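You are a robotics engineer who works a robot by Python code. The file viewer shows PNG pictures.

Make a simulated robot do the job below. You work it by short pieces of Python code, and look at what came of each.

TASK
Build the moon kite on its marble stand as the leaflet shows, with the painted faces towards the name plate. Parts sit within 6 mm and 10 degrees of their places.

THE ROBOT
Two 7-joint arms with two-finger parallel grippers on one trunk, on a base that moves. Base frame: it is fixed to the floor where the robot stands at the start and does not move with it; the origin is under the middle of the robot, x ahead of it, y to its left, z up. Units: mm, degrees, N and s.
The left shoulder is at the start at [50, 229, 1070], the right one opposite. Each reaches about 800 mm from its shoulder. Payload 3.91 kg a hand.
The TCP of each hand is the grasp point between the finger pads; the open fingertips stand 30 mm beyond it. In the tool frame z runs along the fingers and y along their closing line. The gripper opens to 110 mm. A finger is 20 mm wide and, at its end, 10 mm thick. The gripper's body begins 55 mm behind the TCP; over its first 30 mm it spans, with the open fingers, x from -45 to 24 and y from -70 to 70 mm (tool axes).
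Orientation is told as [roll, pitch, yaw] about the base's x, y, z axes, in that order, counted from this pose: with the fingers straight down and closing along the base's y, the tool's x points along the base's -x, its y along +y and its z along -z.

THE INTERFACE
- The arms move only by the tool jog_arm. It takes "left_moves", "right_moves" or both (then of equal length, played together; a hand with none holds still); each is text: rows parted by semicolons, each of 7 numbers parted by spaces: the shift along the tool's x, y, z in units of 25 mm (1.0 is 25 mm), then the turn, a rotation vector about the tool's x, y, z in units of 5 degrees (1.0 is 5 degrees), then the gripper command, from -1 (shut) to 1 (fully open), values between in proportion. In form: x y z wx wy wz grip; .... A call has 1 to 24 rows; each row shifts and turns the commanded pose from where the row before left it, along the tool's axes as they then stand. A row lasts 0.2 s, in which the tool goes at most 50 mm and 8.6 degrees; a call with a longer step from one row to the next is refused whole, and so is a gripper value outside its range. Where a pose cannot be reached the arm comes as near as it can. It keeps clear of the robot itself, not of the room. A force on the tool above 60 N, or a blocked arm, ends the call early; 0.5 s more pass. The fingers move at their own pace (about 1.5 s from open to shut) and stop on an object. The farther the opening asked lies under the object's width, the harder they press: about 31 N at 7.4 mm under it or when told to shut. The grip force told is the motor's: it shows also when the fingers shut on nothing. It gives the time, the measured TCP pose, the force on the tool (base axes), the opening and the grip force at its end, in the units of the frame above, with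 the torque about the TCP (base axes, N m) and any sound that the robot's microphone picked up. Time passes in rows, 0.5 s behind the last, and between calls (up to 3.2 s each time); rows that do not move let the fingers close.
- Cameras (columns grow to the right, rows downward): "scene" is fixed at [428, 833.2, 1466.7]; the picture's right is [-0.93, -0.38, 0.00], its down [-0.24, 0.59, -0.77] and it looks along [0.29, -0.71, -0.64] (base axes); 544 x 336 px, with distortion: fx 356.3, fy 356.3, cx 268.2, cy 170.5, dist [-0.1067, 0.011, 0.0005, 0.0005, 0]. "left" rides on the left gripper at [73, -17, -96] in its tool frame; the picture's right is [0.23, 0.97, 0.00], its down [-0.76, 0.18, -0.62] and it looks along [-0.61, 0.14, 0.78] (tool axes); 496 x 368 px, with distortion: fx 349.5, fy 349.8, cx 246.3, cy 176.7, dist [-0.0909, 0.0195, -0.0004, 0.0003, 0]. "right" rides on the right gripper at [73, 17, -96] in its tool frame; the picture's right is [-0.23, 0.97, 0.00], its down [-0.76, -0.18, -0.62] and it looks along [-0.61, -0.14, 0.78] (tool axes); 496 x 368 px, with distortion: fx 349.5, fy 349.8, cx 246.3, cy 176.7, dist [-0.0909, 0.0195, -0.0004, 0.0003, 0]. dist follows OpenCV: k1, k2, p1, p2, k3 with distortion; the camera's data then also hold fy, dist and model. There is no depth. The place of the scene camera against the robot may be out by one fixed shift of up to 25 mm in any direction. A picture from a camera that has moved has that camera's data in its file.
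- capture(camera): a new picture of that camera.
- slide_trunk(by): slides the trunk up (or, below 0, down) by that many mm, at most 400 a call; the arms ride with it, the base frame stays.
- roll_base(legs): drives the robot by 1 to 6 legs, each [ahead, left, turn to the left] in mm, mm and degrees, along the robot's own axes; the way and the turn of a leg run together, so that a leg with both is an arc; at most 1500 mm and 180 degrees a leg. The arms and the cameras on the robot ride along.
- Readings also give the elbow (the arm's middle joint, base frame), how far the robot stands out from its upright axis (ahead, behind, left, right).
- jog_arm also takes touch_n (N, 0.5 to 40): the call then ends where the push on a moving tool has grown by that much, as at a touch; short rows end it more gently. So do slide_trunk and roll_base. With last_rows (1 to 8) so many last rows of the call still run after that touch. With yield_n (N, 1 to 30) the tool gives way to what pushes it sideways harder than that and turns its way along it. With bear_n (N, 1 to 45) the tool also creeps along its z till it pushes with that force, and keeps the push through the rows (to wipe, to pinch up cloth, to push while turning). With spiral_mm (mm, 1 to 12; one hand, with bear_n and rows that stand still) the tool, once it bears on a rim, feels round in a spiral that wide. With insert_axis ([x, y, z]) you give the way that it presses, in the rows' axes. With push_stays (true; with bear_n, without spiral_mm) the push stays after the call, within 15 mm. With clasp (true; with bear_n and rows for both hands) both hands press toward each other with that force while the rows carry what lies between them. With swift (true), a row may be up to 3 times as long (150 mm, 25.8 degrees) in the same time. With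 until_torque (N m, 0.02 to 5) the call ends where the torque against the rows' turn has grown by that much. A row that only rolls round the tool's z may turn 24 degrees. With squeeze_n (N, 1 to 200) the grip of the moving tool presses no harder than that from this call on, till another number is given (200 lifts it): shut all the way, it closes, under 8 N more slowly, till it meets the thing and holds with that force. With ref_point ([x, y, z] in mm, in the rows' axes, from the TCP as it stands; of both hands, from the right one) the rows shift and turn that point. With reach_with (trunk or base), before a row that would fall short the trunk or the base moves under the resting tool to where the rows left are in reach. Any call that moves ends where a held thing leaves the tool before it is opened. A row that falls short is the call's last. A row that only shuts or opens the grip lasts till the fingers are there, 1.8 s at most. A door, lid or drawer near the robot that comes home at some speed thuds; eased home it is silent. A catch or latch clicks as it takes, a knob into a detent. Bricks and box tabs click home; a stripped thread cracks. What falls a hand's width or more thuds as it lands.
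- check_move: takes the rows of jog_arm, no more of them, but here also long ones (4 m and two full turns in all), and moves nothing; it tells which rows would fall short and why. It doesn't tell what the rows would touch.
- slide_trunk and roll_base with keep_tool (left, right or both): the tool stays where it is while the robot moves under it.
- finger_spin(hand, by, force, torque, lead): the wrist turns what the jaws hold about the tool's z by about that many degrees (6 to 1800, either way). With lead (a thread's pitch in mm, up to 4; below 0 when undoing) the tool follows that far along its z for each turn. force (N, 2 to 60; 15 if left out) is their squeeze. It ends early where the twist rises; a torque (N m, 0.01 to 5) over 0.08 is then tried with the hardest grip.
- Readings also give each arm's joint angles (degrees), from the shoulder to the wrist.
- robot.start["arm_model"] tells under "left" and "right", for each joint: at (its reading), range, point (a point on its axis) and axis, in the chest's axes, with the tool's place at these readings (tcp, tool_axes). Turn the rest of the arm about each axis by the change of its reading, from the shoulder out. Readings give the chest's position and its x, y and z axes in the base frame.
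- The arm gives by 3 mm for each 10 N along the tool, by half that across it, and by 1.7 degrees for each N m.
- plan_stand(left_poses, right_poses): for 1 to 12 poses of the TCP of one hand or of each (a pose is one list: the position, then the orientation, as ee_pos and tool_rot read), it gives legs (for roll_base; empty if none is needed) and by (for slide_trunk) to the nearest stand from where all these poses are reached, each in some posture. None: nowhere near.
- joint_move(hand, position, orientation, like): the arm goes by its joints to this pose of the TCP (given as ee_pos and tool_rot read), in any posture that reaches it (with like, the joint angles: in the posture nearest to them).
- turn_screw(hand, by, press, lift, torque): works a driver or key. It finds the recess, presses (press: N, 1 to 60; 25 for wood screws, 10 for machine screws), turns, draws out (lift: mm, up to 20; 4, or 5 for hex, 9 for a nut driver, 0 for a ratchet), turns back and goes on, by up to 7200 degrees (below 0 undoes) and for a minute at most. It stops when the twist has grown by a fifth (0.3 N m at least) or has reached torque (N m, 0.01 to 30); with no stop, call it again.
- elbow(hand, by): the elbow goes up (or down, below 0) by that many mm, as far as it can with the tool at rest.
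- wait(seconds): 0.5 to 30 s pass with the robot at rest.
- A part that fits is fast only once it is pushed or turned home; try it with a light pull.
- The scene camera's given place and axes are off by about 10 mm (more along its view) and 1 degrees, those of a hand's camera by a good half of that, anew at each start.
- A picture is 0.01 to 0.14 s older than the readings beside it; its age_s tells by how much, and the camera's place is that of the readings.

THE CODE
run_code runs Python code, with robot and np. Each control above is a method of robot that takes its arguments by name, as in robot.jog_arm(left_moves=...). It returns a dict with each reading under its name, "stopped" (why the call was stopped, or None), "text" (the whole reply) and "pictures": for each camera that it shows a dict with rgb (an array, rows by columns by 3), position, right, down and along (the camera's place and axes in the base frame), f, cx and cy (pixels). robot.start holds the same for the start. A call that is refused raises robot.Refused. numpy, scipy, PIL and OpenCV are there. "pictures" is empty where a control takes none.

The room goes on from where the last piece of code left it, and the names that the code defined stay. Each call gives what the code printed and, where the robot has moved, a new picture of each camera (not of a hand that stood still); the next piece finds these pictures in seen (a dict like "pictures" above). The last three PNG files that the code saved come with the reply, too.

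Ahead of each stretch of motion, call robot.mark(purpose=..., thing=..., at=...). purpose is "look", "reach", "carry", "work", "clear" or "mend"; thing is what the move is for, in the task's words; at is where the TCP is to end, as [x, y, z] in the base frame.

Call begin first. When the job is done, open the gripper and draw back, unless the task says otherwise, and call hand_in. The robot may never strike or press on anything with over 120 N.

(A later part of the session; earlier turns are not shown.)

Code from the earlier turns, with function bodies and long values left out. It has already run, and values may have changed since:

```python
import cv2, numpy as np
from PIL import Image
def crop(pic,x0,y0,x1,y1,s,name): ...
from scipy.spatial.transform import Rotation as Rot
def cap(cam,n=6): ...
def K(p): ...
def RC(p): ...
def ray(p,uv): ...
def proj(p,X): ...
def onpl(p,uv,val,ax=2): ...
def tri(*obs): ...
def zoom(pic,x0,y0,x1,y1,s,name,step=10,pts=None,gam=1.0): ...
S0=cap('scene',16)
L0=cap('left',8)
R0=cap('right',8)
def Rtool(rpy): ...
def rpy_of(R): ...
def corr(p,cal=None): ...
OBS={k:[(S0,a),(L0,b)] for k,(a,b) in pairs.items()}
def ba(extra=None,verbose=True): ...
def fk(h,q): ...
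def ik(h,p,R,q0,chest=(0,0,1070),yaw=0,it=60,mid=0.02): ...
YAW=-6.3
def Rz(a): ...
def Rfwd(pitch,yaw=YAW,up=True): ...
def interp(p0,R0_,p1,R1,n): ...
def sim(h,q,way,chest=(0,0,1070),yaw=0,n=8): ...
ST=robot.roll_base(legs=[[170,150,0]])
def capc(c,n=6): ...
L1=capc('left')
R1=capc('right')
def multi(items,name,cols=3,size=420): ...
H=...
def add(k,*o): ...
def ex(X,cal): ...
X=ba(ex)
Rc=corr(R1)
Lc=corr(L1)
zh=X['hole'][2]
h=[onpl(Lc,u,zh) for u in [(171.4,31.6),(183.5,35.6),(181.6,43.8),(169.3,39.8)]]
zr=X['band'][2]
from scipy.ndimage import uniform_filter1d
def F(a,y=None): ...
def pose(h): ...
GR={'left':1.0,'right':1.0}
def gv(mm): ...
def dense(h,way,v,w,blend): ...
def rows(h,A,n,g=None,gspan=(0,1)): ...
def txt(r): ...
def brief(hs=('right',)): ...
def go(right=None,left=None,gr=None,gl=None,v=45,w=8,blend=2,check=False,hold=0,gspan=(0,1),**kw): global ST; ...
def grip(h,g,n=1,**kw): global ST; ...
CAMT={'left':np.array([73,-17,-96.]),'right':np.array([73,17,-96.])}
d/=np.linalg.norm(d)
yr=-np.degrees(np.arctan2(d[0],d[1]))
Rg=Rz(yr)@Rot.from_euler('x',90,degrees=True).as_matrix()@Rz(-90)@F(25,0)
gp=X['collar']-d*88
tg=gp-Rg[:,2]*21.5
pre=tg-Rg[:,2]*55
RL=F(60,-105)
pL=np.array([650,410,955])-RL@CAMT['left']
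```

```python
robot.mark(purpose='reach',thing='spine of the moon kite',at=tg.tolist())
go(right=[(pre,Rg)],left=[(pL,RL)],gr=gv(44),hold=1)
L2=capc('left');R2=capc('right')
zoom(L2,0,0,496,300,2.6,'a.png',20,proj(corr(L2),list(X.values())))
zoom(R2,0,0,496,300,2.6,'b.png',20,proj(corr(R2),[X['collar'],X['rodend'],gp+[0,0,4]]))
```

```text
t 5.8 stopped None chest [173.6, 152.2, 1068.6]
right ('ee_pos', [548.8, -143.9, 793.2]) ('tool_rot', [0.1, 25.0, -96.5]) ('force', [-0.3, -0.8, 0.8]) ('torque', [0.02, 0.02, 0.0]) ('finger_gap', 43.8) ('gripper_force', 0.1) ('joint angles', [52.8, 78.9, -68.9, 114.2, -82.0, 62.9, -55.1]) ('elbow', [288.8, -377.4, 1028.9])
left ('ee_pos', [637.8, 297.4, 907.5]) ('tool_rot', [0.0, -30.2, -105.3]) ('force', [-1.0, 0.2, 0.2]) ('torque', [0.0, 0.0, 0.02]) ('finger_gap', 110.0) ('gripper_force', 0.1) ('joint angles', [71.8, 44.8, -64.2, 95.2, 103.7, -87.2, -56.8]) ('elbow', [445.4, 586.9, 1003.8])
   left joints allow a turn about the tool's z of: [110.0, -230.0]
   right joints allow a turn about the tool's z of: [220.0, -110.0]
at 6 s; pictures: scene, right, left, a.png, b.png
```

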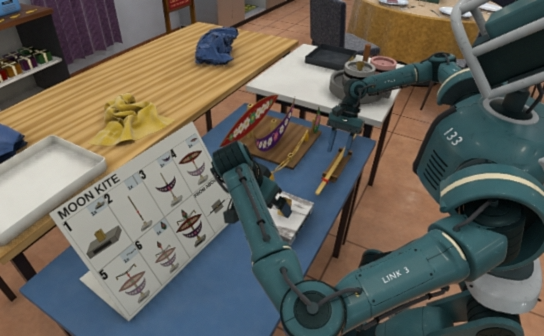

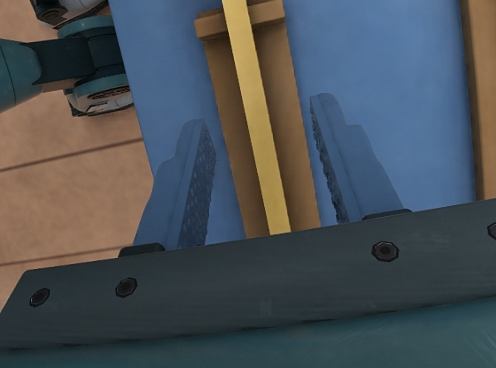

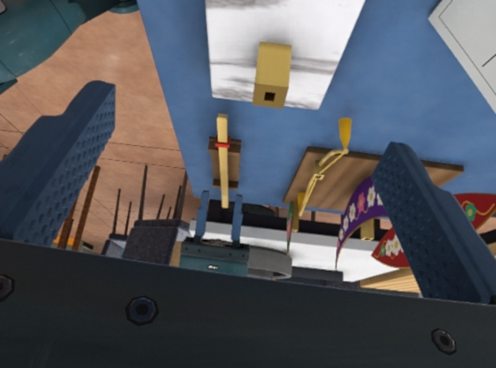

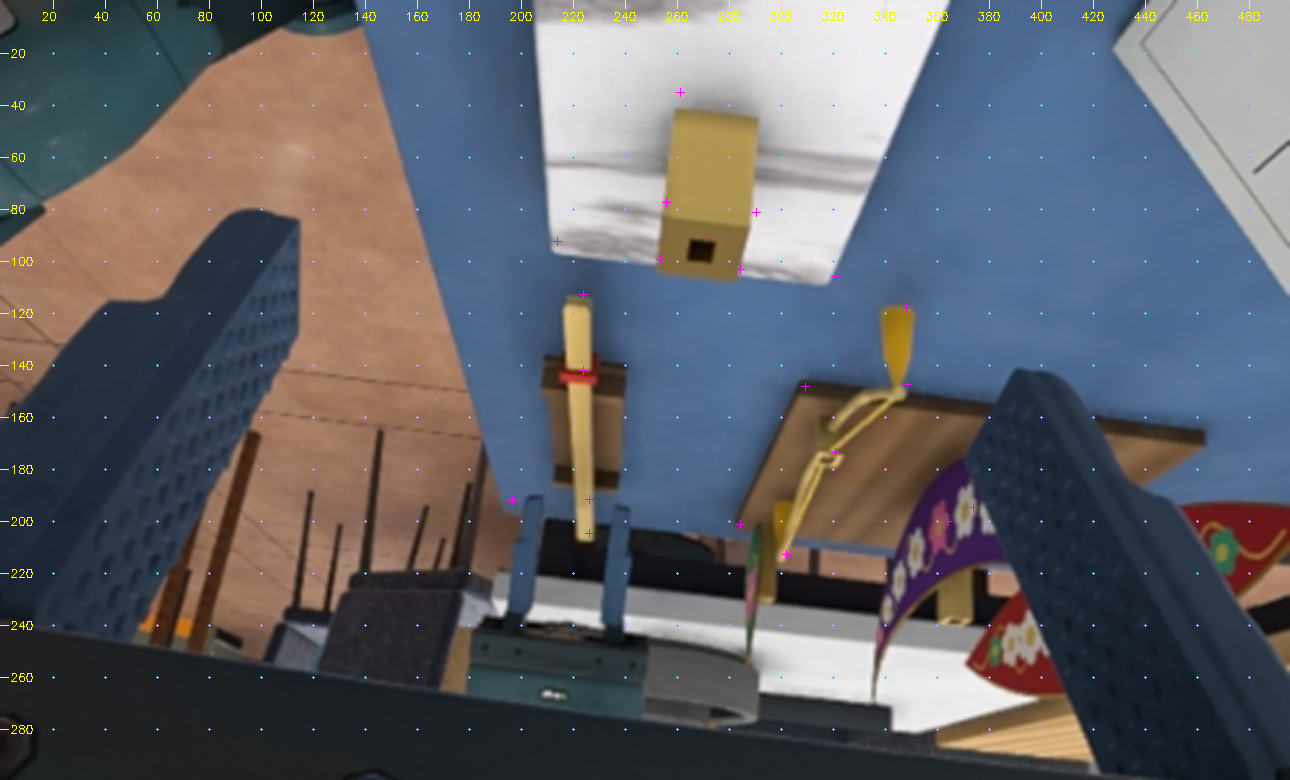

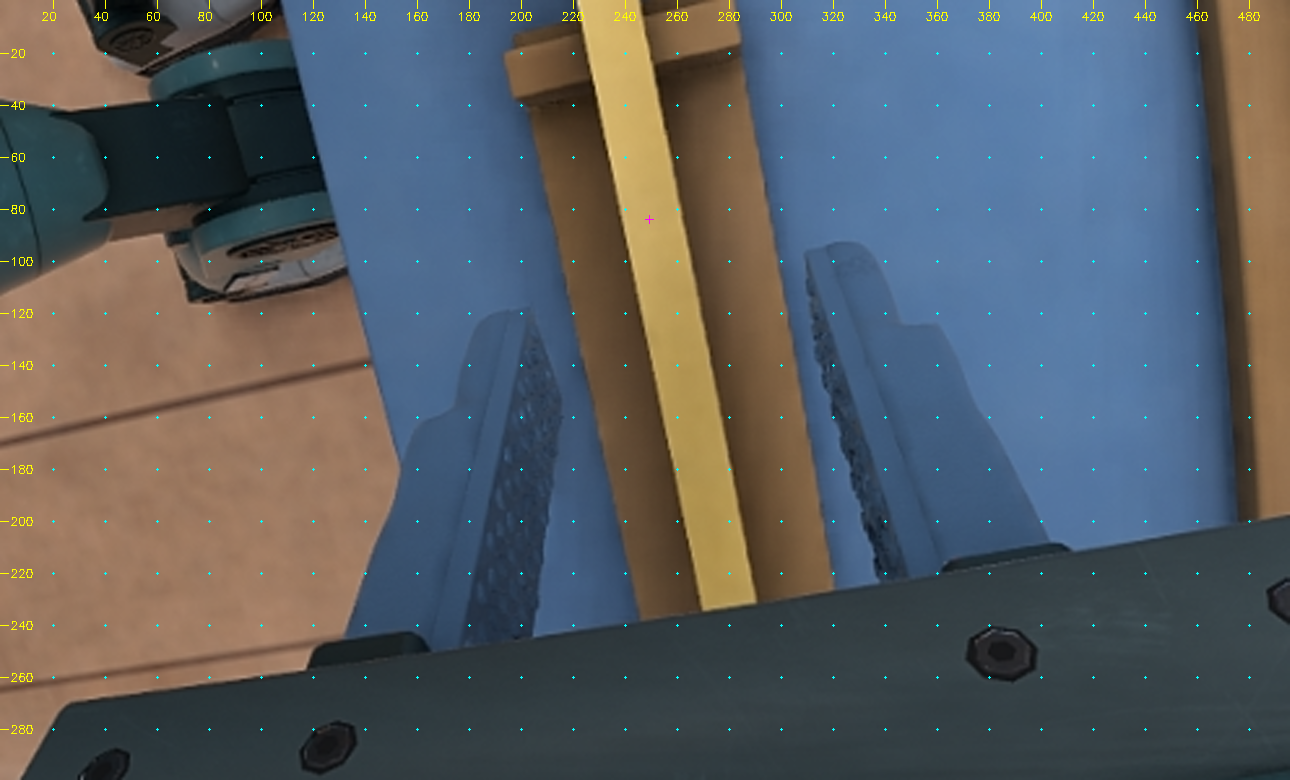

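```python
multi([(L2,270,93,22),(L2,275,48,22),(L2,218,106,18),(L2,224,144,20),(L2,312,163,22),(L2,334,130,28),(L2,226,195,20),(L2,296,228,32),(L2,358,215,32)],'a.png')
multi([(R2,200,140,28),(R2,320,112,28),(R0,135,150,25),(R0,400,100,28),(L1,105,105,30),(L1,388,160,28),(R2,205,28,20),(R2,275,15,20),(R1,268,40,30)],'b.png')
```

```text
at 6 s; pictures: a.png, b.png
```

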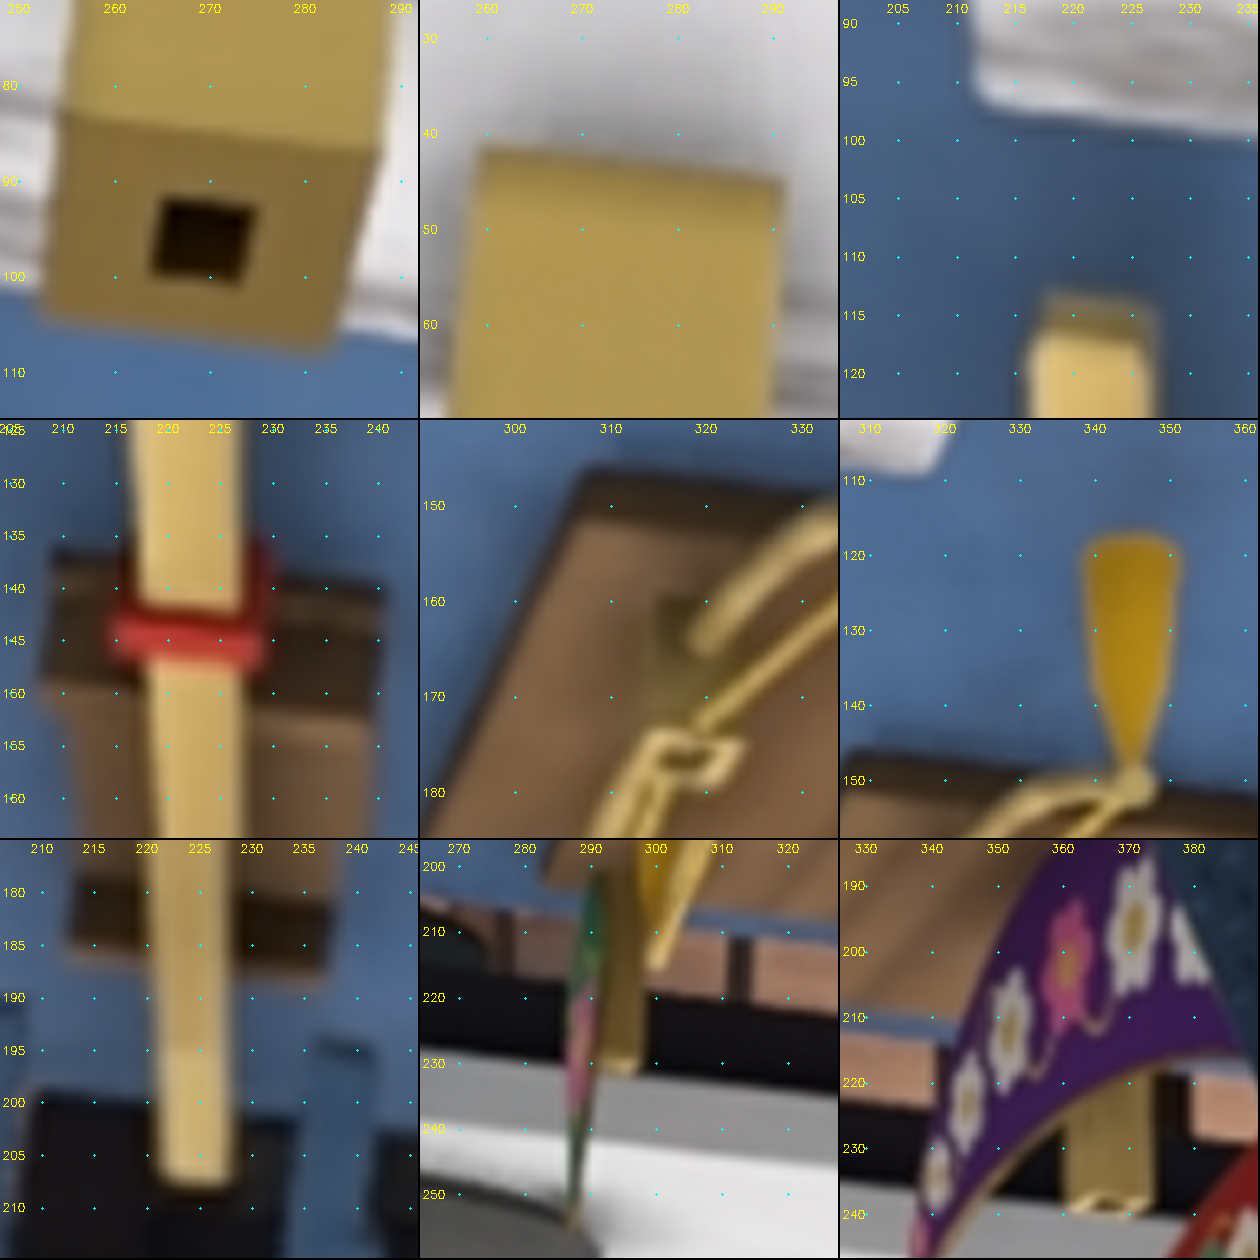

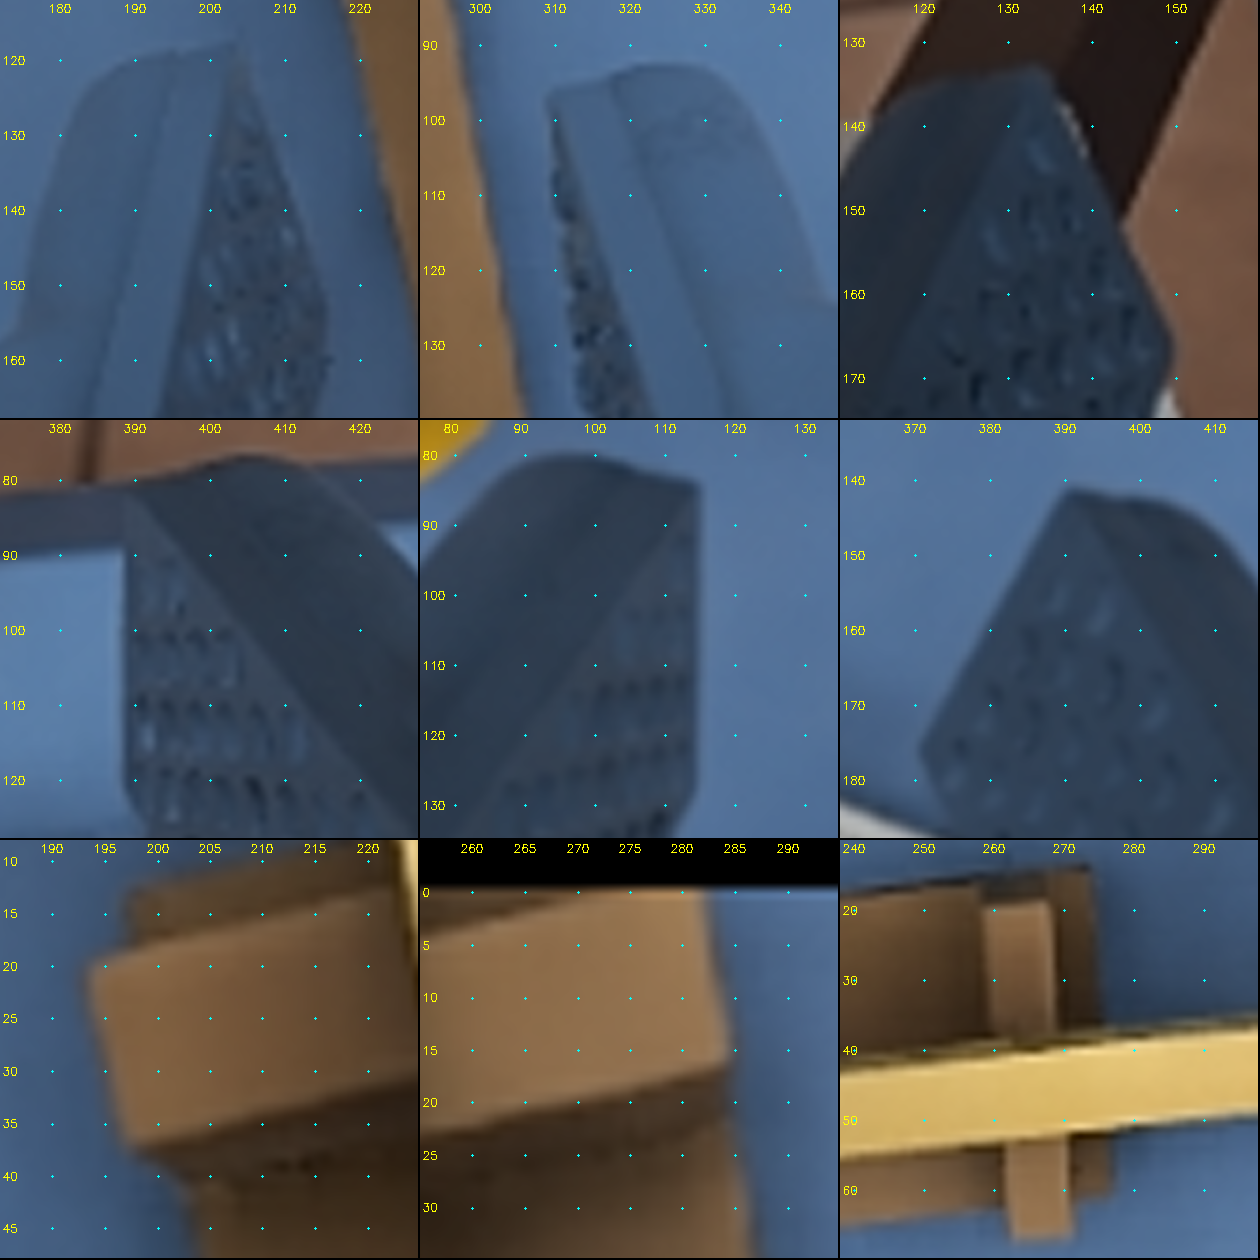

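```python
for h,p,s in (('left',L0,robot.start),('right',R0,robot.start),('left',L2,ST),('right',R2,ST)):
    R=Rtool(s[h+'_tool_rot']);print(h,R.T@(p['position']-np.array(s[h+'_ee_pos'])),(R.T@RC(p)).T.ravel().round(4).tolist())
TC={}
for h,p in (('left',L2),('right',R2)):
    q=dict(p);pp,R=pose(h);q['position']=R.T@(p['position']-pp);q['right'],q['down'],q['along']=(R.T@RC(p)).T;TC[h]=q
FO=[('right',(1,-21.9),(203.3,117)),('right',(-1,-21.9),(216.2,154)),('right',(1,21.9),(308.3,96)),('right',(1,-54.9),(134,132.5)),('right',(-1,-54.9),(150.3,166.3)),('right',(1,54.9),(388.5,80.3)),('right',(-1,54.9),(388.6,123)),
('left',(1,-55),(115.2,84)),('left',(-1,-55),(114.8,127.7)),('left',(1,55),(390.2,140.6)),('left',(-1,55),(370.3,176))]
add('hole',(L2,(269.1,96.3)));add('b_fl',(L2,(254,82.5)));add('b_bl',(L2,(288.4,86.6)));add('b_br',(L2,(282.7,108.2)));add('b_fr',(L2,(251.8,104.5)));add('b_fl0',(L2,(259,41)))
add('m_fr',(L2,(211.5,97)));add('m_br',(L2,(318.5,109.7)));add('rodend',(L2,(221.3,116.8)));add('collar',(L2,(222,145.2)));add('board_fl',(L2,(306.8,151.2)));add('bowsl',(L2,(318,176.5)))
add('bowtip',(L2,(345.3,150.7)));add('bowtipR',(L2,(299.8,214.5)));add('rodtop',(L2,(224.5,207.8)));add('band',(L2,(224,194.7)));add('board_fr',(L2,(282,202.5)));add('fl0',(L2,(360.7,202.3)));add('fl1',(L2,(370.6,196)))
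OBS.pop('tassel')
add('s1',(R2,(193.2,19.7)),(R1,(267.8,18.5)),(L2,(208,148.7)));add('s2',(R2,(197,37.5)),(R1,(258.2,19.5)));add('s3',(R2,(284.7,16.3)),(R1,(262.6,67.5)));add('s4',(R1,(271.5,66.8)),(L2,(239.5,152.5)))
add('crtop',(L2,(366.8,238.4)),(S0,(273.3,120)));add('fintip',(L2,(287,256)),(S0,(318.5,105.8)));add('crtipR',(L2,(335.5,270)),(S0,(294.6,95.3)))
def ex2(X,cal):
    r=[ex(X,cal)];z=np.array([X[k][2] for k in ('s1','s2','s3','s4')]);r.append((z-z.mean())/.1)
    c={h:corr(TC[h],cal) for h in TC}
    for h,(sx,y),uv in FO: r.append((proj(c[h],[10*sx,y,30])[0]-uv)/[1,2])
    return np.concatenate(r)
X=ba(ex2)
for h,(sx,y),uv in FO: print(h,sx,y,proj(corr(TC[h]),[10*sx,y,30])[0]-uv,proj(TC[h],[10*sx,y,30])[0]-uv)
```

```text
left [ 72.6  -15.83 -96.13] [0.2281, 0.9736, 0.0013, -0.7611, 0.1792, -0.6234, -0.6072, 0.1412, 0.7819]
right [ 72.23  19.5  -95.03] [-0.2267, 0.974, -0.0006, -0.762, -0.1777, -0.6228, -0.6067, -0.1407, 0.7824]
left [ 72.32 -18.01 -95.55] [0.2271, 0.9739, -0.0005, -0.7617, 0.1773, -0.6231, -0.6068, 0.1419, 0.7821]
right [ 71.66  16.61 -95.87] [-0.2267, 0.974, 0.0, -0.7624, -0.1775, -0.6223, -0.6061, -0.1411, 0.7828]
{'scene': array([ 7.3 , 11.01, -7.05,  0.35,  0.85, -0.72]), 'left': array([-2.63, -3.11,  4.73, -0.03,  0.04,  0.04]), 'right': array([-5.04,  2.53, -6.73,  0.73, -0.27, -0.15])}
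hole [628.81 157.8  774.47] [[0.1, -0.1], [-0.1, 0.3], [-0.3, 0.2], [-0.3, -0.5]]
m_fr [560.72  85.43 728.89] [[0.4, -0.0], [0.0, -0.1], [0.3, -0.2]]
m_br [679.33  72.52 728.85] [[0.1, -0.5], [-0.2, 0.3], [0.3, -0.0], [-0.2, -0.0]]
m_bl [696.34 230.92 728.86] [[-0.2, -0.3], [0.2, 0.2], [-0.1, -0.2]]
m_fl [577.61 241.69 728.88] [[0.0, 0.4], [-0.2, 0.0]]
rodend [565.5   39.63 726.33] [[-0.3, 0.5], [0.0, -0.4], [0.1, -0.1], [0.4, 0.3]]
collar [558.01 -27.67 731.01] [[-0.1, -0.2], [-0.1, -0.3], [0.2, -0.1], [0.3, 0.1]]
bowtip [715.94  37.74 759.36] [[-0.4, 0.2], [0.1, -0.2], [-0.5, -0.2], [0.3, -0.1], [0.2, -0.0]]
board_fl [678.67 -68.42 709.64] [[-0.5, 0.3], [-1.0, 0.3], [0.2, -0.6], [0.1, -0.3]]
rodtop [ 520.94 -345.33  726.19] [[0.0, -0.1], [0.4, 0.6], [-0.5, -0.4], [0.3, -0.6]]
board_fr [ 648.66 -329.91  709.61] [[0.3, -0.4], [-0.0, 0.3], [0.2, -0.4], [0.1, 0.6]]
tab [ 441.18 -371.41  694.16] [[-0.4, -0.4], [0.0, -0.2]]
b_fr [613.32 143.89 774.47] [[-0.3, 0.2], [-0.2, 0.1], [-0.2, -0.5]]
b_fl [616.7  174.83 774.46] [[-0.0, 0.1], [-0.5, -0.0], [-0.3, 0.1]]
b_bl [644.54 172.23 774.46] [[-0.1, 0.3], [-0.2, 0.3], [-0.4, -0.2]]
b_br [640.77 140.62 774.47] [[-0.4, 0.4], [0.0, 0.1], [-0.4, -0.3]]
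b_fl0 [616.69 174.82 729.94] [[0.3, 0.2], [0.1, 0.2], [0.0, -0.2]]
band [ 531.4  -257.33  726.03] [[0.0, -0.9], [-0.1, 0.9], [0.5, -0.1]]
bowsl [ 700.1  -101.02  736.02] [[0.0, 0.2], [0.4, 0.3], [0.0, -0.0]]
bowtipR [ 684.01 -239.54  759.34] [[-0.0, -0.1], [0.2, 0.3], [0.3, 0.3]]
fl1 [ 787.32 -124.63  753.16] [[0.4, 0.4], [-0.0, -0.8], [0.1, 0.2], [0.4, 0.4]]
fl0 [ 782.1  -170.78  748.23] [[0.2, -0.1], [0.0, -0.0], [0.1, -0.0]]
s1 [529.33 -66.69 718.32] [[-0.3, -0.0], [-0.2, 0.3], [0.3, -0.3]]
s2 [528.2  -76.28 718.31] [[-0.3, -0.1], [-0.3, 0.4]]
s3 [577.23 -81.85 718.32] [[-0.1, -0.1], [-0.2, 0.1]]
s4 [578.08 -72.22 718.33] [[-0.1, -0.4], [0.6, -0.2]]
crtop [ 793.33 -176.74  808.73] [[0.0, 0.0], [0.1, 0.0]]
fintip [ 667.06 -309.01  827.63] [[0.0, 0.0], [0.0, 0.0]]
crtipR [ 766.4  -320.81  844.42] [[-0.2, -0.1], [-0.3, -0.2]]
right 1 -21.9 [1.45 0.6 ] [-14.86  -0.6 ]
right -1 -21.9 [1.43 1.41] [-13.07   1.67]
right 1 21.9 [-1.17  0.28] [-12.83  -2.25]
right 1 -54.9 [-0.18  0.49] [-19.03   0.17]
right -1 -54.9 [0.78 2.11] [-15.93   2.97]
right 1 54.9 [-0.18 -0.17] [-7.62 -3.74]
right -1 54.9 [-0.51 -0.09] [-7.6  -1.56]
left 1 -55 [ 1.25 -0.6 ] [-0.48 -5.19]
left -1 -55 [1.2  1.54] [-0.43 -4.27]
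left 1 55 [0.37 0.08] [-9.96 -5.9 ]
left -1 55 [-0.65  1.62] [-9.64 -4.96]
at 6 s; pictures: none, as the robot has not moved
```

```python
def edges_row(p,v,u0,u1,fn):
    s=fn(p['rgb'][v,u0:u1].astype(float));g=np.diff(s)
    def pk(g):
        i=int(np.argmax(g));lo=max(0,i-2);w=np.clip(g[lo:i+3],0,None);return u0+.5+(w*np.arange(lo,lo+len(w))).sum()/w.sum()
    return pk(g),pk(-g)
Rc=corr(R2);cs=[]
for v in (50,90,130,170,210):
    u=int(236+v*.19);a,b=edges_row(R2,v,u-20,u+20,lambda r:r[:,1]);A=onpl(Rc,(a,v),726.3);B=onpl(Rc,(b,v),726.3);cs.append((A+B)/2);print(cs[-1],np.cross(B-A,d)[2])
cs=np.array(cs);k=np.polyfit(cs[:,1],cs[:,0],1);print(np.degrees(np.arctan(k[0])),np.polyval(k,-115.1))
gp=np.array([(np.polyval(k,-115.1)+547.9)/2,-115.1,722.3]);tg=gp-Rg[:,2]*20.5
assert abs(gp[0]-547.9)<2
go(right=[(tg,Rg)],v=18,hold=1)
L3=capc('left');R3=capc('right')
multi([(L3,224,160,35),(R3,260,130,90)],'a.png',2,600)
```

```text
[551.23 -92.53 726.3 ] 12.265008366206912
[ 548.81 -113.59  726.3 ] 12.325369814016797
[ 546.31 -135.33  726.3 ] 12.205999300893453
[ 543.73 -157.97  726.3 ] 12.37147675736029
[ 541.03 -181.75  726.3 ] 12.306573364086244
6.525673676364147 548.6387213552899
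t 7.6 stopped None chest [173.5, 152.3, 1068.6]
right ('ee_pos', [546.5, -123.6, 739.6]) ('tool_rot', [0.1, 25.0, -96.4]) ('force', [0.0, -0.1, -0.8]) ('torque', [0.03, 0.03, 0.0]) ('finger_gap', 43.8) ('gripper_force', 0.0) ('joint angles', [47.9, 73.8, -72.1, 111.9, -88.6, 56.6, -53.3]) ('elbow', [304.9, -367.5, 1001.6])
   right joints allow a turn about the tool's z of: [220.0, -120.0]
at 8 s; pictures: scene, right, a.png
```

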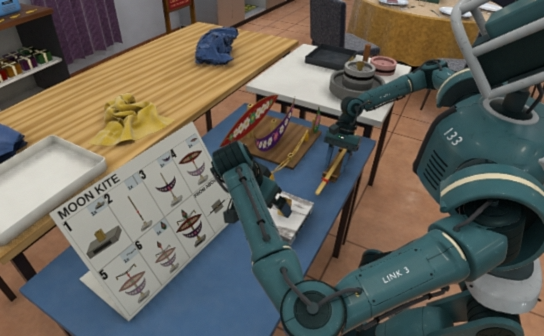

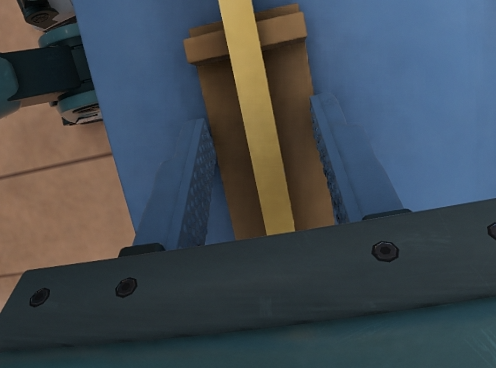

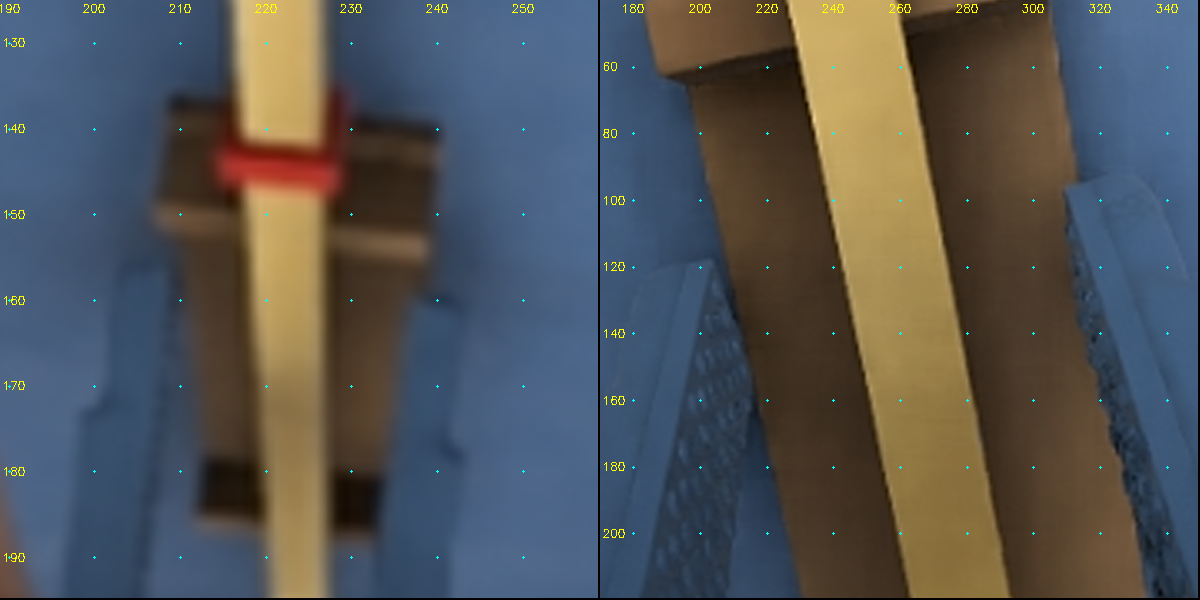

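```python
grip('right',-1)
YAW=-6.2
pG,RG=pose('right');pG=(pG+tg)/2
tipW=np.array([565.5,39.6,722.3]);topW=np.array([520.9,-345.3,722.3])
tipT=Rg.T@(tipW-pG);topT=Rg.T@(topW-pG);tipT[1]=topT[1]=0;print(tipT,topT)
HOLE=X['hole'].copy()
Ru=F(25);pA=HOLE+[0,0,14]-Ru@tipT
mid=interp(pG,Rg,pA,Ru,10)
way=[(pG+[0,0,60],Rg,30),(np.array([605,70,975]),mid[7][1]),(pA+[0,0,20],Ru),(pA,Ru,15)]
A=dense('right',way,45,8,2)
for a in A[::30]:
    R=Rot.from_quat(a[3:]).as_matrix();print(a[:3].round(),(a[:3]+R@tipT).round(),(a[:3]+R@topT).round())
go(right=way,check=True)
```

```text
t 8.6 stopped None chest [173.5, 152.3, 1068.6]
right ('ee_pos', [547.0, -123.4, 739.8]) ('tool_rot', [-0.2, 24.8, -96.6]) ('force', [-0.2, -0.9, 1.0]) ('torque', [-0.04, 0.02, 0.0]) ('finger_gap', 11.0) ('gripper_force', 31.1) ('joint angles', [48.2, 73.5, -72.0, 111.7, -88.5, 57.3, -53.1]) ('elbow', [303.5, -366.6, 1005.9])
   left_mean force: [0.19, -0.09, -0.01]
   right_mean force: [-0.19, -0.07, 0.06]
   right joints allow a turn about the tool's z of: [220.0, -120.0]
[141.18   0.    85.74] [-210.      0.    -78.02]
[ 547. -123.  740.] [566.  40. 721.] [ 522. -345.  723.]
[ 547. -123.  757.] [566.  40. 738.] [ 522. -345.  739.]
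[ 548. -120.  795.] [564.  43. 774.] [ 527. -342.  782.]
[ 554. -100.  821.] [557.  60. 784.] [ 555. -324.  831.]
[561. -76. 843.] [550.  78. 784.] [ 587. -295.  884.]
[569. -52. 865.] [547.  90. 784.] [ 614. -259.  938.]
[576. -28. 887.] [547.  99. 785.] [ 635. -217.  991.]
[583.  -4. 908.] [552. 105. 788.] [ 651. -169. 1044.]
[590.  20. 930.] [561. 108. 793.] [ 661. -117. 1093.]
[597.  44. 952.] [574. 110. 802.] [ 664.  -61. 1138.]
[604.  71. 970.] [591. 114. 811.] [ 660.   -0. 1175.]
[608. 111. 974.] [608. 132. 810.] [ 649.   73. 1191.]
[610. 150. 970.] [624. 152. 806.] [ 633.  141. 1193.]
[611. 160. 956.] [629. 158. 792.] [ 629.  158. 1180.]
21 rows
every row is in reach
at 9 s; pictures: scene, right
```

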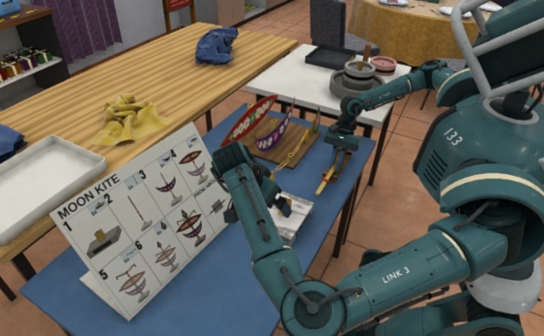

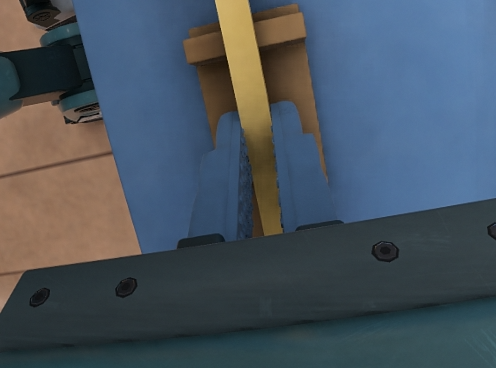

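```python
R4=capc('right')
robot.mark(purpose='carry',thing='spine into the marble stand',at=(pA-[0,0,54]).tolist())
go(right=way,hold=2)
L5=capc('left');R5=capc('right');S5=capc('scene')
p,R=pose('right')
def box(c,a,b,yaw=None): 
    M=Rz(YAW if yaw is None else yaw);return [np.array(c)+M@[sx*a,sy*b,0] for sx in (-1,1) for sy in (-1,1)]
tp=p+R@tipT;print(tp)
multi([(L5,268,108,28,proj(corr(L5),box(tp,4,6)+box(HOLE,4.5,6.5))),(L5,262,170,110,proj(corr(L5),box(tp,4,6)+box(tp+[0,0,73],8,10)+box(tp+[0,0,120],4,6)))],'a.png',2,640)
multi([(R4,260,120,120),(R5,260,120,120)],'b.png',2,600)
```

```text
t 13.4 stopped None chest [172.4, 152.0, 1070.6]
right ('ee_pos', [610.8, 160.1, 954.9]) ('tool_rot', [0.2, -65.1, -6.4]) ('force', [-0.2, 0.2, 0.1]) ('torque', [-0.03, 0.0, -0.03]) ('finger_gap', 11.0) ('gripper_force', 30.9) ('joint angles', [112.7, 2.9, -113.9, 120.5, -135.0, 97.8, -51.3]) ('elbow', [514.1, -74.1, 1181.1])
   left_mean force: [-0.17, 0.08, -0.26]
   right_mean force: [0.07, 0.1, -0.5]
   right joints allow a turn about the tool's z of: [250.0, -140.0]
[629.04 158.35 790.75]
at 13 s; pictures: scene, right, a.png, b.png
```

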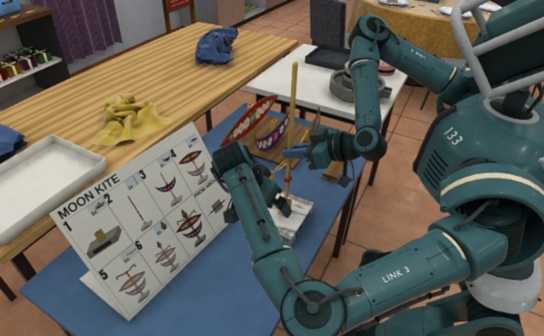

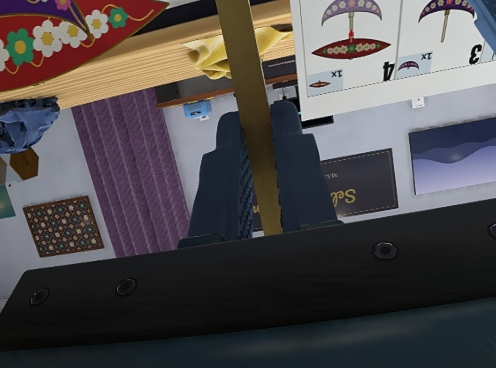

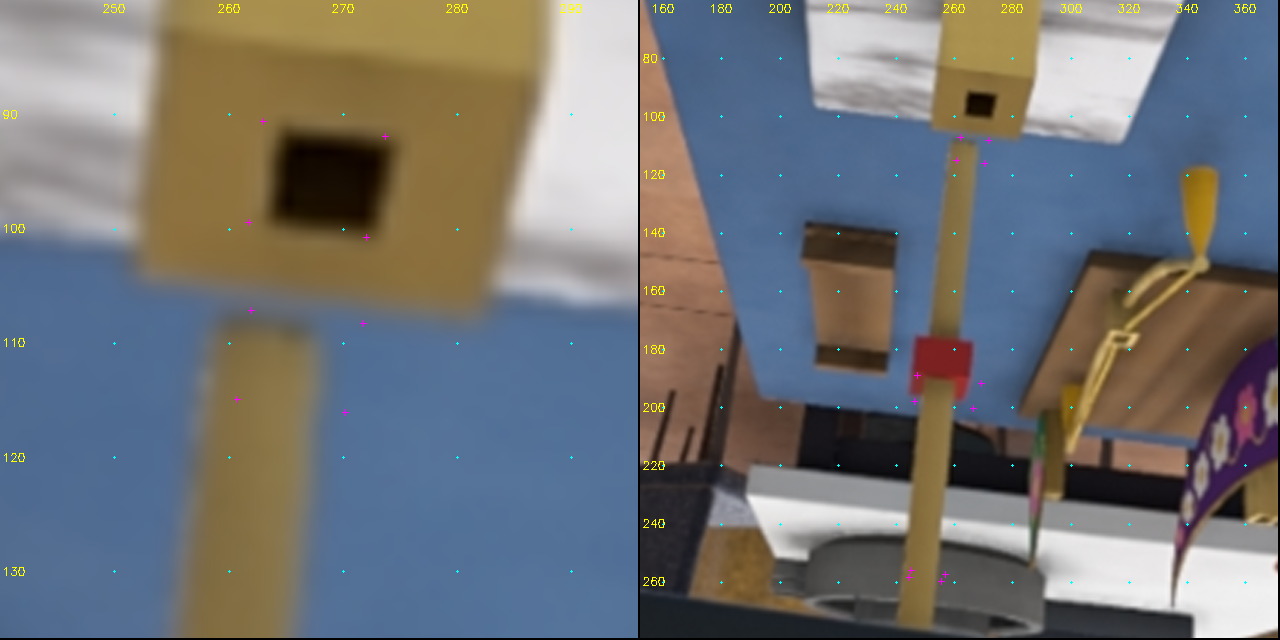

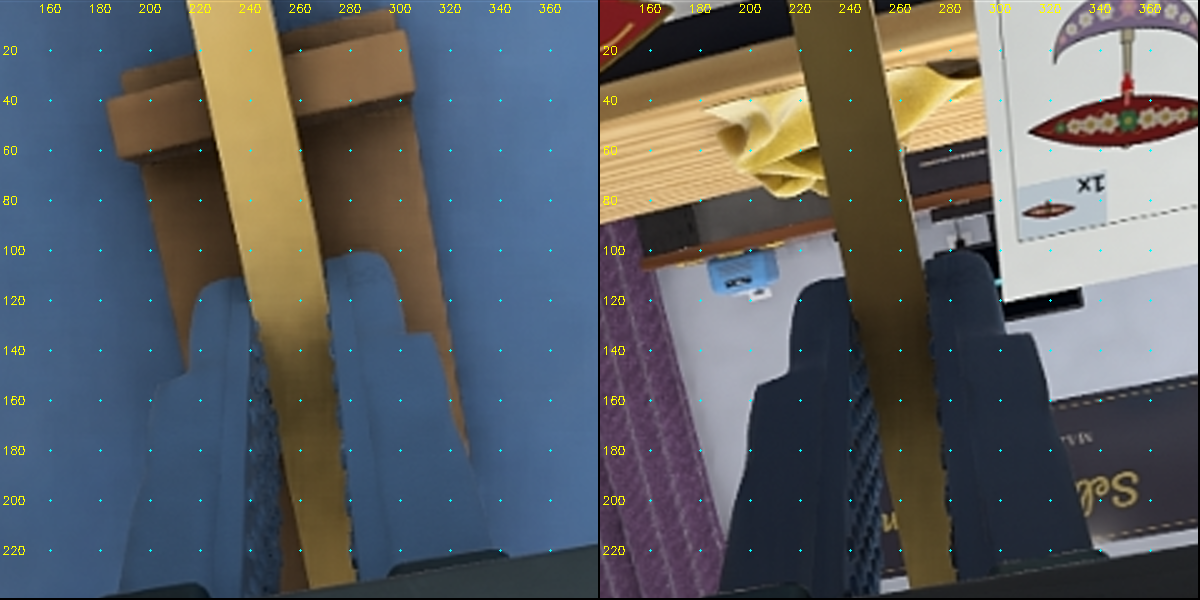

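```python
def anchor(p,Xw,uv):
    q=corr(p);o,dd=ray(q,uv);e=np.array(Xw)-o;q['position']=o+(e-dd*(e@dd));return q
def blob(p,u,v,r,dark=True):
    g=p['rgb'][v-r:v+r+1,u-r:u+r+1].astype(float).mean(2);g=-g if dark else g
    b=np.median(np.r_[g[0],g[-1],g[:,0],g[:,-1]]);w=np.clip((g-b)/(g.max()-b),.25,.7)-.25;yy,xx=np.mgrid[v-r:v+r+1,u-r:u+r+1];return np.array([(w*xx).sum(),(w*yy).sum()])/w.sum()
print(blob(L2,269,96,9),blob(L5,269,96,9))
Lc=anchor(L5,HOLE,blob(L5,269,96,9))
def loc(P): return Rz(-YAW)@(np.array(P)-HOLE)
def wor(P): return Rz(YAW)@np.array(P,float)+HOLE
def onloc(p,uv,val,ax):
    o,dd=ray(p,uv);o=loc(o);dd=Rz(-YAW)@dd;return o+dd*(val-o[ax])/dd[ax]
print('cam',loc(Lc['position']),'tcp',loc(pose('right')[0]))
for v in (115,125,135,150,165,205,210,235,255,262):
    u=int(263-(v-110)*.1);a,b=edges_row(L5,v,u-13,u+13,lambda r:r[:,0]-r[:,2]);print(v,onloc(Lc,((a+b)/2,v),0,1),(onloc(Lc,(b,v),0,1)-onloc(Lc,(a,v),0,1))[0].round(1))
print('tip',onloc(Lc,(263.3,108),5,1))
multi([(L5,256,187,18),(S5,294,72,18,proj(corr(S5),[p+R@topT])),(S5,287,182,18,proj(corr(S5),[tp+[0,0,73],tp,HOLE]))],'a.png')
```

```text
[269.14  96.04] [268.81  95.86]
cam [ -9.81 247.76 174.7 ] tcp [-18.15   0.35 180.43]
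115 [-3.47  0.   19.55] 8.2
125 [-3.4 -0.  29.1] 8.2
135 [-3.36  0.   38.39] 8.1
150 [-3.21  0.   51.88] 8.4
165 [-3.14  0.   64.88] 8.0
205 [-2.97  0.   97.41] 8.5
210 [ -2.95  -0.   101.28] 8.8
235 [ -2.66   0.   120.03] 8.2
255 [ -2.56   0.   134.41] 8.3
262 [ -2.54   0.   139.33] 8.3
tip [-3.64  5.   15.98]
at 13 s; pictures: a.png
```

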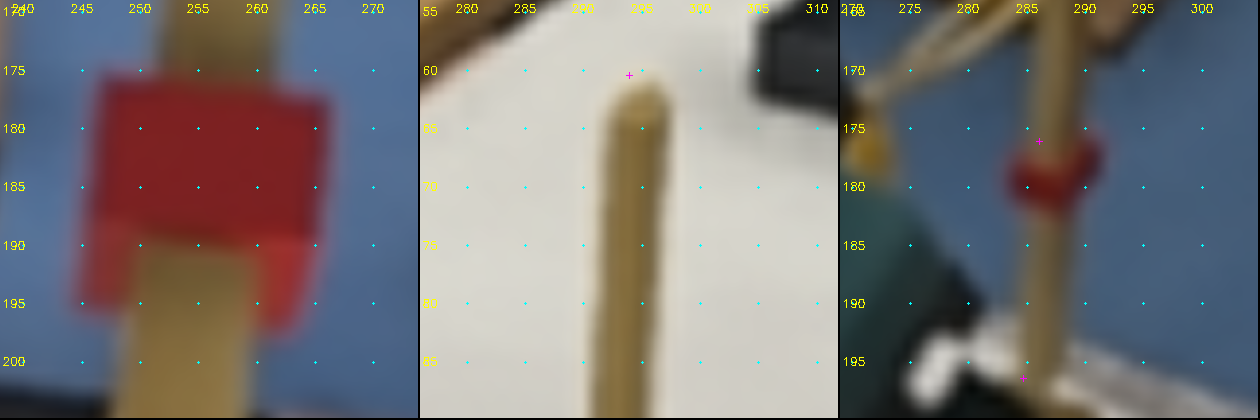

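```python
Mz=Rz(YAW)
def adj(h,dl,rl=(0,0,0),piv=None):
    p,R=pose(h);Q=Rot.from_rotvec(Mz@np.radians(rl)).as_matrix();piv=p if piv is None else np.array(piv)
    return piv+Q@(p-piv)+Mz@np.array(dl,float),Q@R
p1,R1_=adj('right',[3.5,-.3,-9],[0,-.4,0],tp)
go(right=[(p1,R1_,5),(p1-[0,0,14],R1_,3),(p1-[0,0,58],R1_,4.5)],blend=1,touch_n=5)
L6=capc('left');multi([(L6,266,115,50)],'a.png',1,600)
```

```text
t 15.2 stopped stopped in row 7 (right hand): the force on the tool changed by as much as was asked; the commanded pose now lies on the row's line, as far along as the tool got chest [172.4, 152.1, 1070.5]
right ('ee_pos', [612.1, 156.9, 939.1]) ('tool_rot', [0.6, -65.6, -6.9]) ('force', [0.5, 0.5, 1.5]) ('torque', [0.01, -0.07, -0.02]) ('finger_gap', 11.0) ('gripper_force', 31.5) ('joint angles', [111.1, 2.2, -116.2, 120.3, -137.3, 97.9, -49.4]) ('elbow', [513.4, -72.6, 1174.3])
   right joints allow a turn about the tool's z of: [250.0, -140.0]
   stopped in row 7 (right hand): the force on the tool changed by as much as was asked; the commanded pose now lies on the row's line, as far along as the tool got
at 15 s; pictures: scene, right, a.png
```

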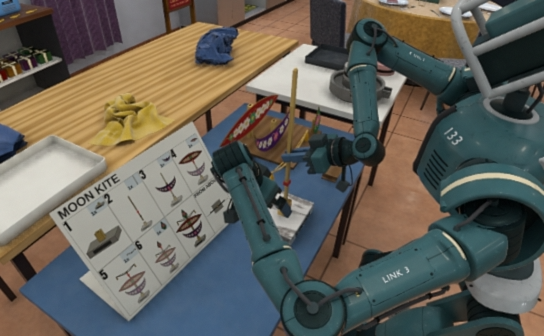

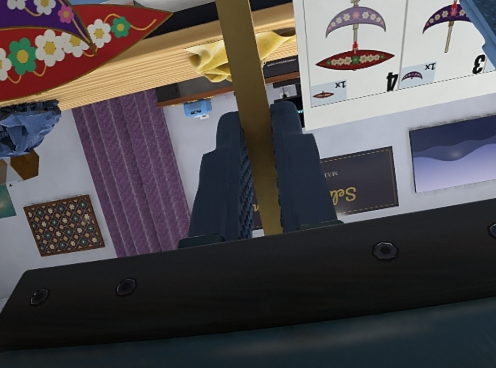

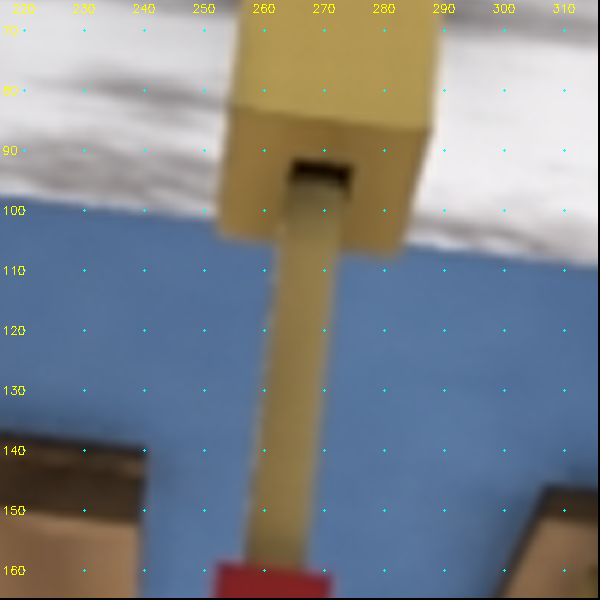

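```python
multi([(L6,268,97,14),(L5,268,102,14)],'a.png',2,600)
for v in (110,115,125,135,150,200,235,255):
    u=int(267-(v-110)*.11);a,b=edges_row(L6,v,u-13,u+13,lambda r:r[:,0]-r[:,2]);print(v,onloc(Lc,((a+b)/2,v),-2,1))
print(L6['rgb'][88:104,266:272].mean((1,2)).round())
print(L5['rgb'][88:114,266:272].mean((1,2)).round())
for v in (91.5,94.5,95.5,100.3):print(v,onloc(Lc,(269,v),0,2))
p,R=pose('right');print(loc(p),loc(p+R@tipT),np.degrees(Rot.from_matrix(Mz.T@R@Ru.T@Mz).as_rotvec()),loc(p1))
q=seen['right'];print(loc(q['position']-R@[72.3,17,-96]))
```

```text
110 [-0.44 -2.   12.96]
115 [-0.27 -2.   17.85]
125 [-0.25 -2.   27.49]
135 [-0.26 -2.   36.87]
150 [-0.36 -2.   50.51]
200 [-0.54 -2.   92.54]
235 [ -0.4   -2.   119.32]
255 [ -0.53  -2.   133.85]
[ 94.  94.  95.  87.  44.  12.  21.  44.  66.  79.  81.  84.  89.  94.  98. 101.]
[101. 102. 104.  94.  45.  10.   9.  10.  12.  14.  13.  20.  57.  94.  99.  98.  99. 101. 107. 110. 108. 106. 109. 111. 112. 113.]
91.5 [-0.46  6.17  0.  ]
94.5 [-0.04  1.97  0.  ]
95.5 [0.11 0.55 0.  ]
100.3 [ 0.82 -6.45  0.  ]
[-16.51  -2.69 164.63] [ 3.25 -2.04  0.65] [ 0.25 -0.6  -0.15] [-15.79   0.05 171.3 ]
[-15.26  -2.35 164.14]
at 15 s; pictures: a.png
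```

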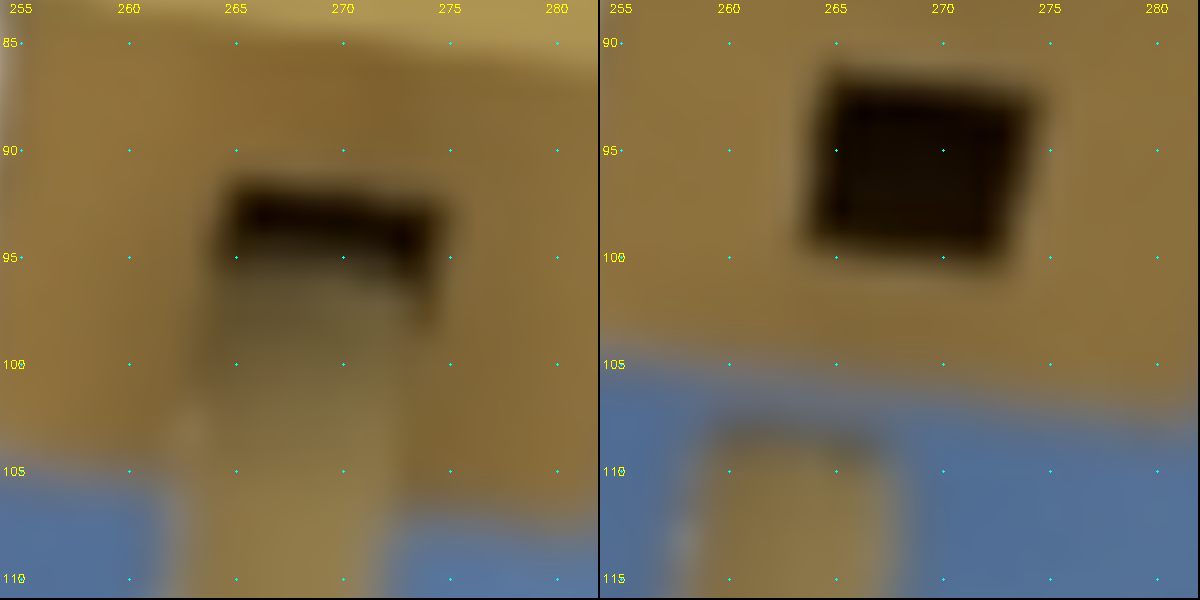

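```python
p0,R_=adj('right',[0.1,1,1.2]);p1,_=adj('right',[.3,3,1.2])
go(right=[(p0,R_,2),(p1,R_,1.5),(p1-[0,0,8],R_,2.5),(p1-[0,0,52],R_,4.5)],blend=1,touch_n=6)
L7=capc('left');multi([(L7,266,115,50),(L7,268,97,14)],'a.png',2,600)
p,R=pose('right');print(loc(p),loc(p+R@tipT))
```

```text
t 19.2 stopped stopped in row 17 (right hand): the force on the tool changed by as much as was asked; the commanded pose now lies on the row's line, as far along as the tool got chest [172.4, 152.0, 1070.5]
right ('ee_pos', [615.0, 159.3, 893.9]) ('tool_rot', [0.4, -65.6, -6.7]) ('force', [-0.3, -0.9, 0.6]) ('torque', [-0.06, -0.07, -0.05]) ('finger_gap', 11.0) ('gripper_force', 30.8) ('joint angles', [106.0, -1.1, -121.4, 117.4, -141.9, 97.7, -45.4]) ('elbow', [525.1, -54.0, 1146.2])
   right joints allow a turn about the tool's z of: [240.0, -110.0]
   stopped in row 17 (right hand): the force on the tool changed by as much as was asked; the commanded pose now lies on the row's line, as far along as the tool got
[-13.89   0.01 119.43] [  5.87   0.43 -44.55]
at 19 s; pictures: scene, right, a.png
```

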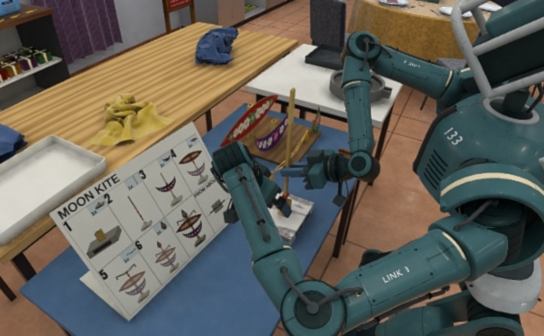

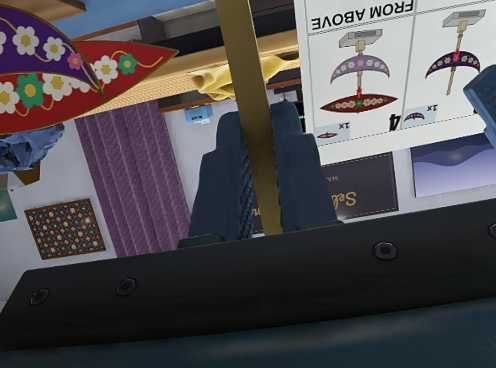

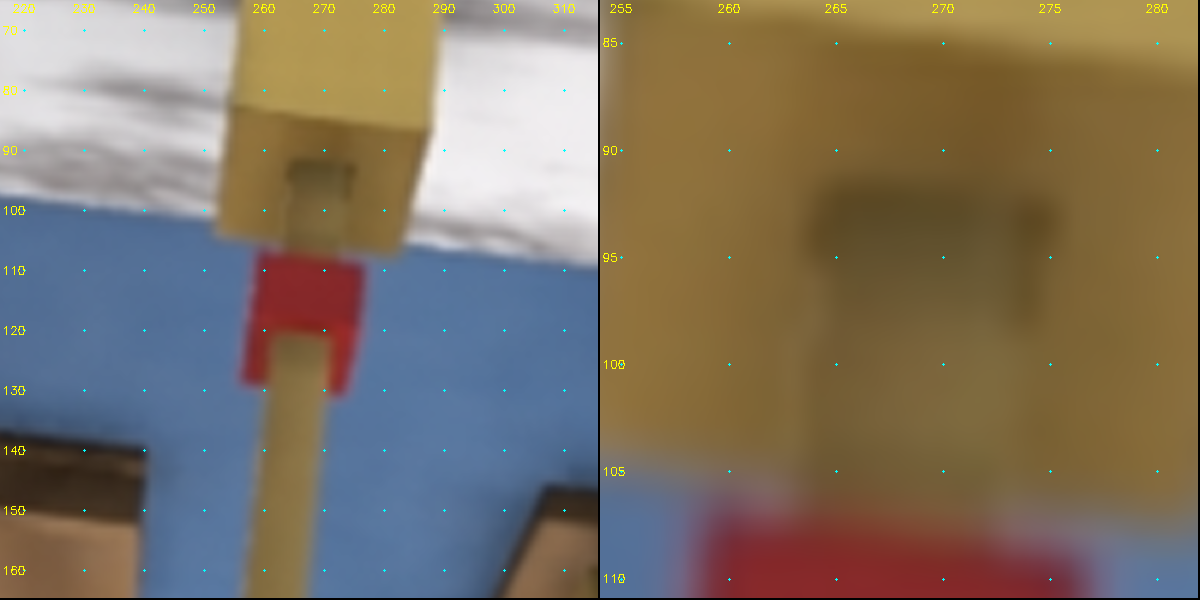

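```python
R7=capc('right')
robot.mark(purpose='clear',thing='spine',at=pose('right')[0].tolist())
grip('right',gv(50))
R8=capc('right');L8=capc('left');S8=capc('scene')
zoom(R8,0,0,200,150,6,'a.png')
multi([(L8,368,232,20),(L8,390,245,30),(S8,273,124,14),(S8,250,108,14),(S8,251,131,14),(S8,292,95,14)],'b.png')
```

```text
t 19.9 stopped None chest [172.4, 152.1, 1070.6]
right ('ee_pos', [614.9, 159.4, 893.8]) ('tool_rot', [0.4, -65.6, -6.7]) ('force', [0.6, -0.4, 0.2]) ('torque', [0.0, -0.03, 0.0]) ('finger_gap', 50.1) ('gripper_force', 0.1) ('joint angles', [106.0, -1.1, -121.4, 117.3, -141.9, 97.7, -45.4]) ('elbow', [525.1, -54.0, 1146.2])
   left_mean force: [0.31, 0.01, -0.18]
   right_mean force: [0.24, 0.02, 0.13]
   right joints allow a turn about the tool's z of: [240.0, -110.0]
at 20 s; pictures: scene, right, a.png, b.png
```

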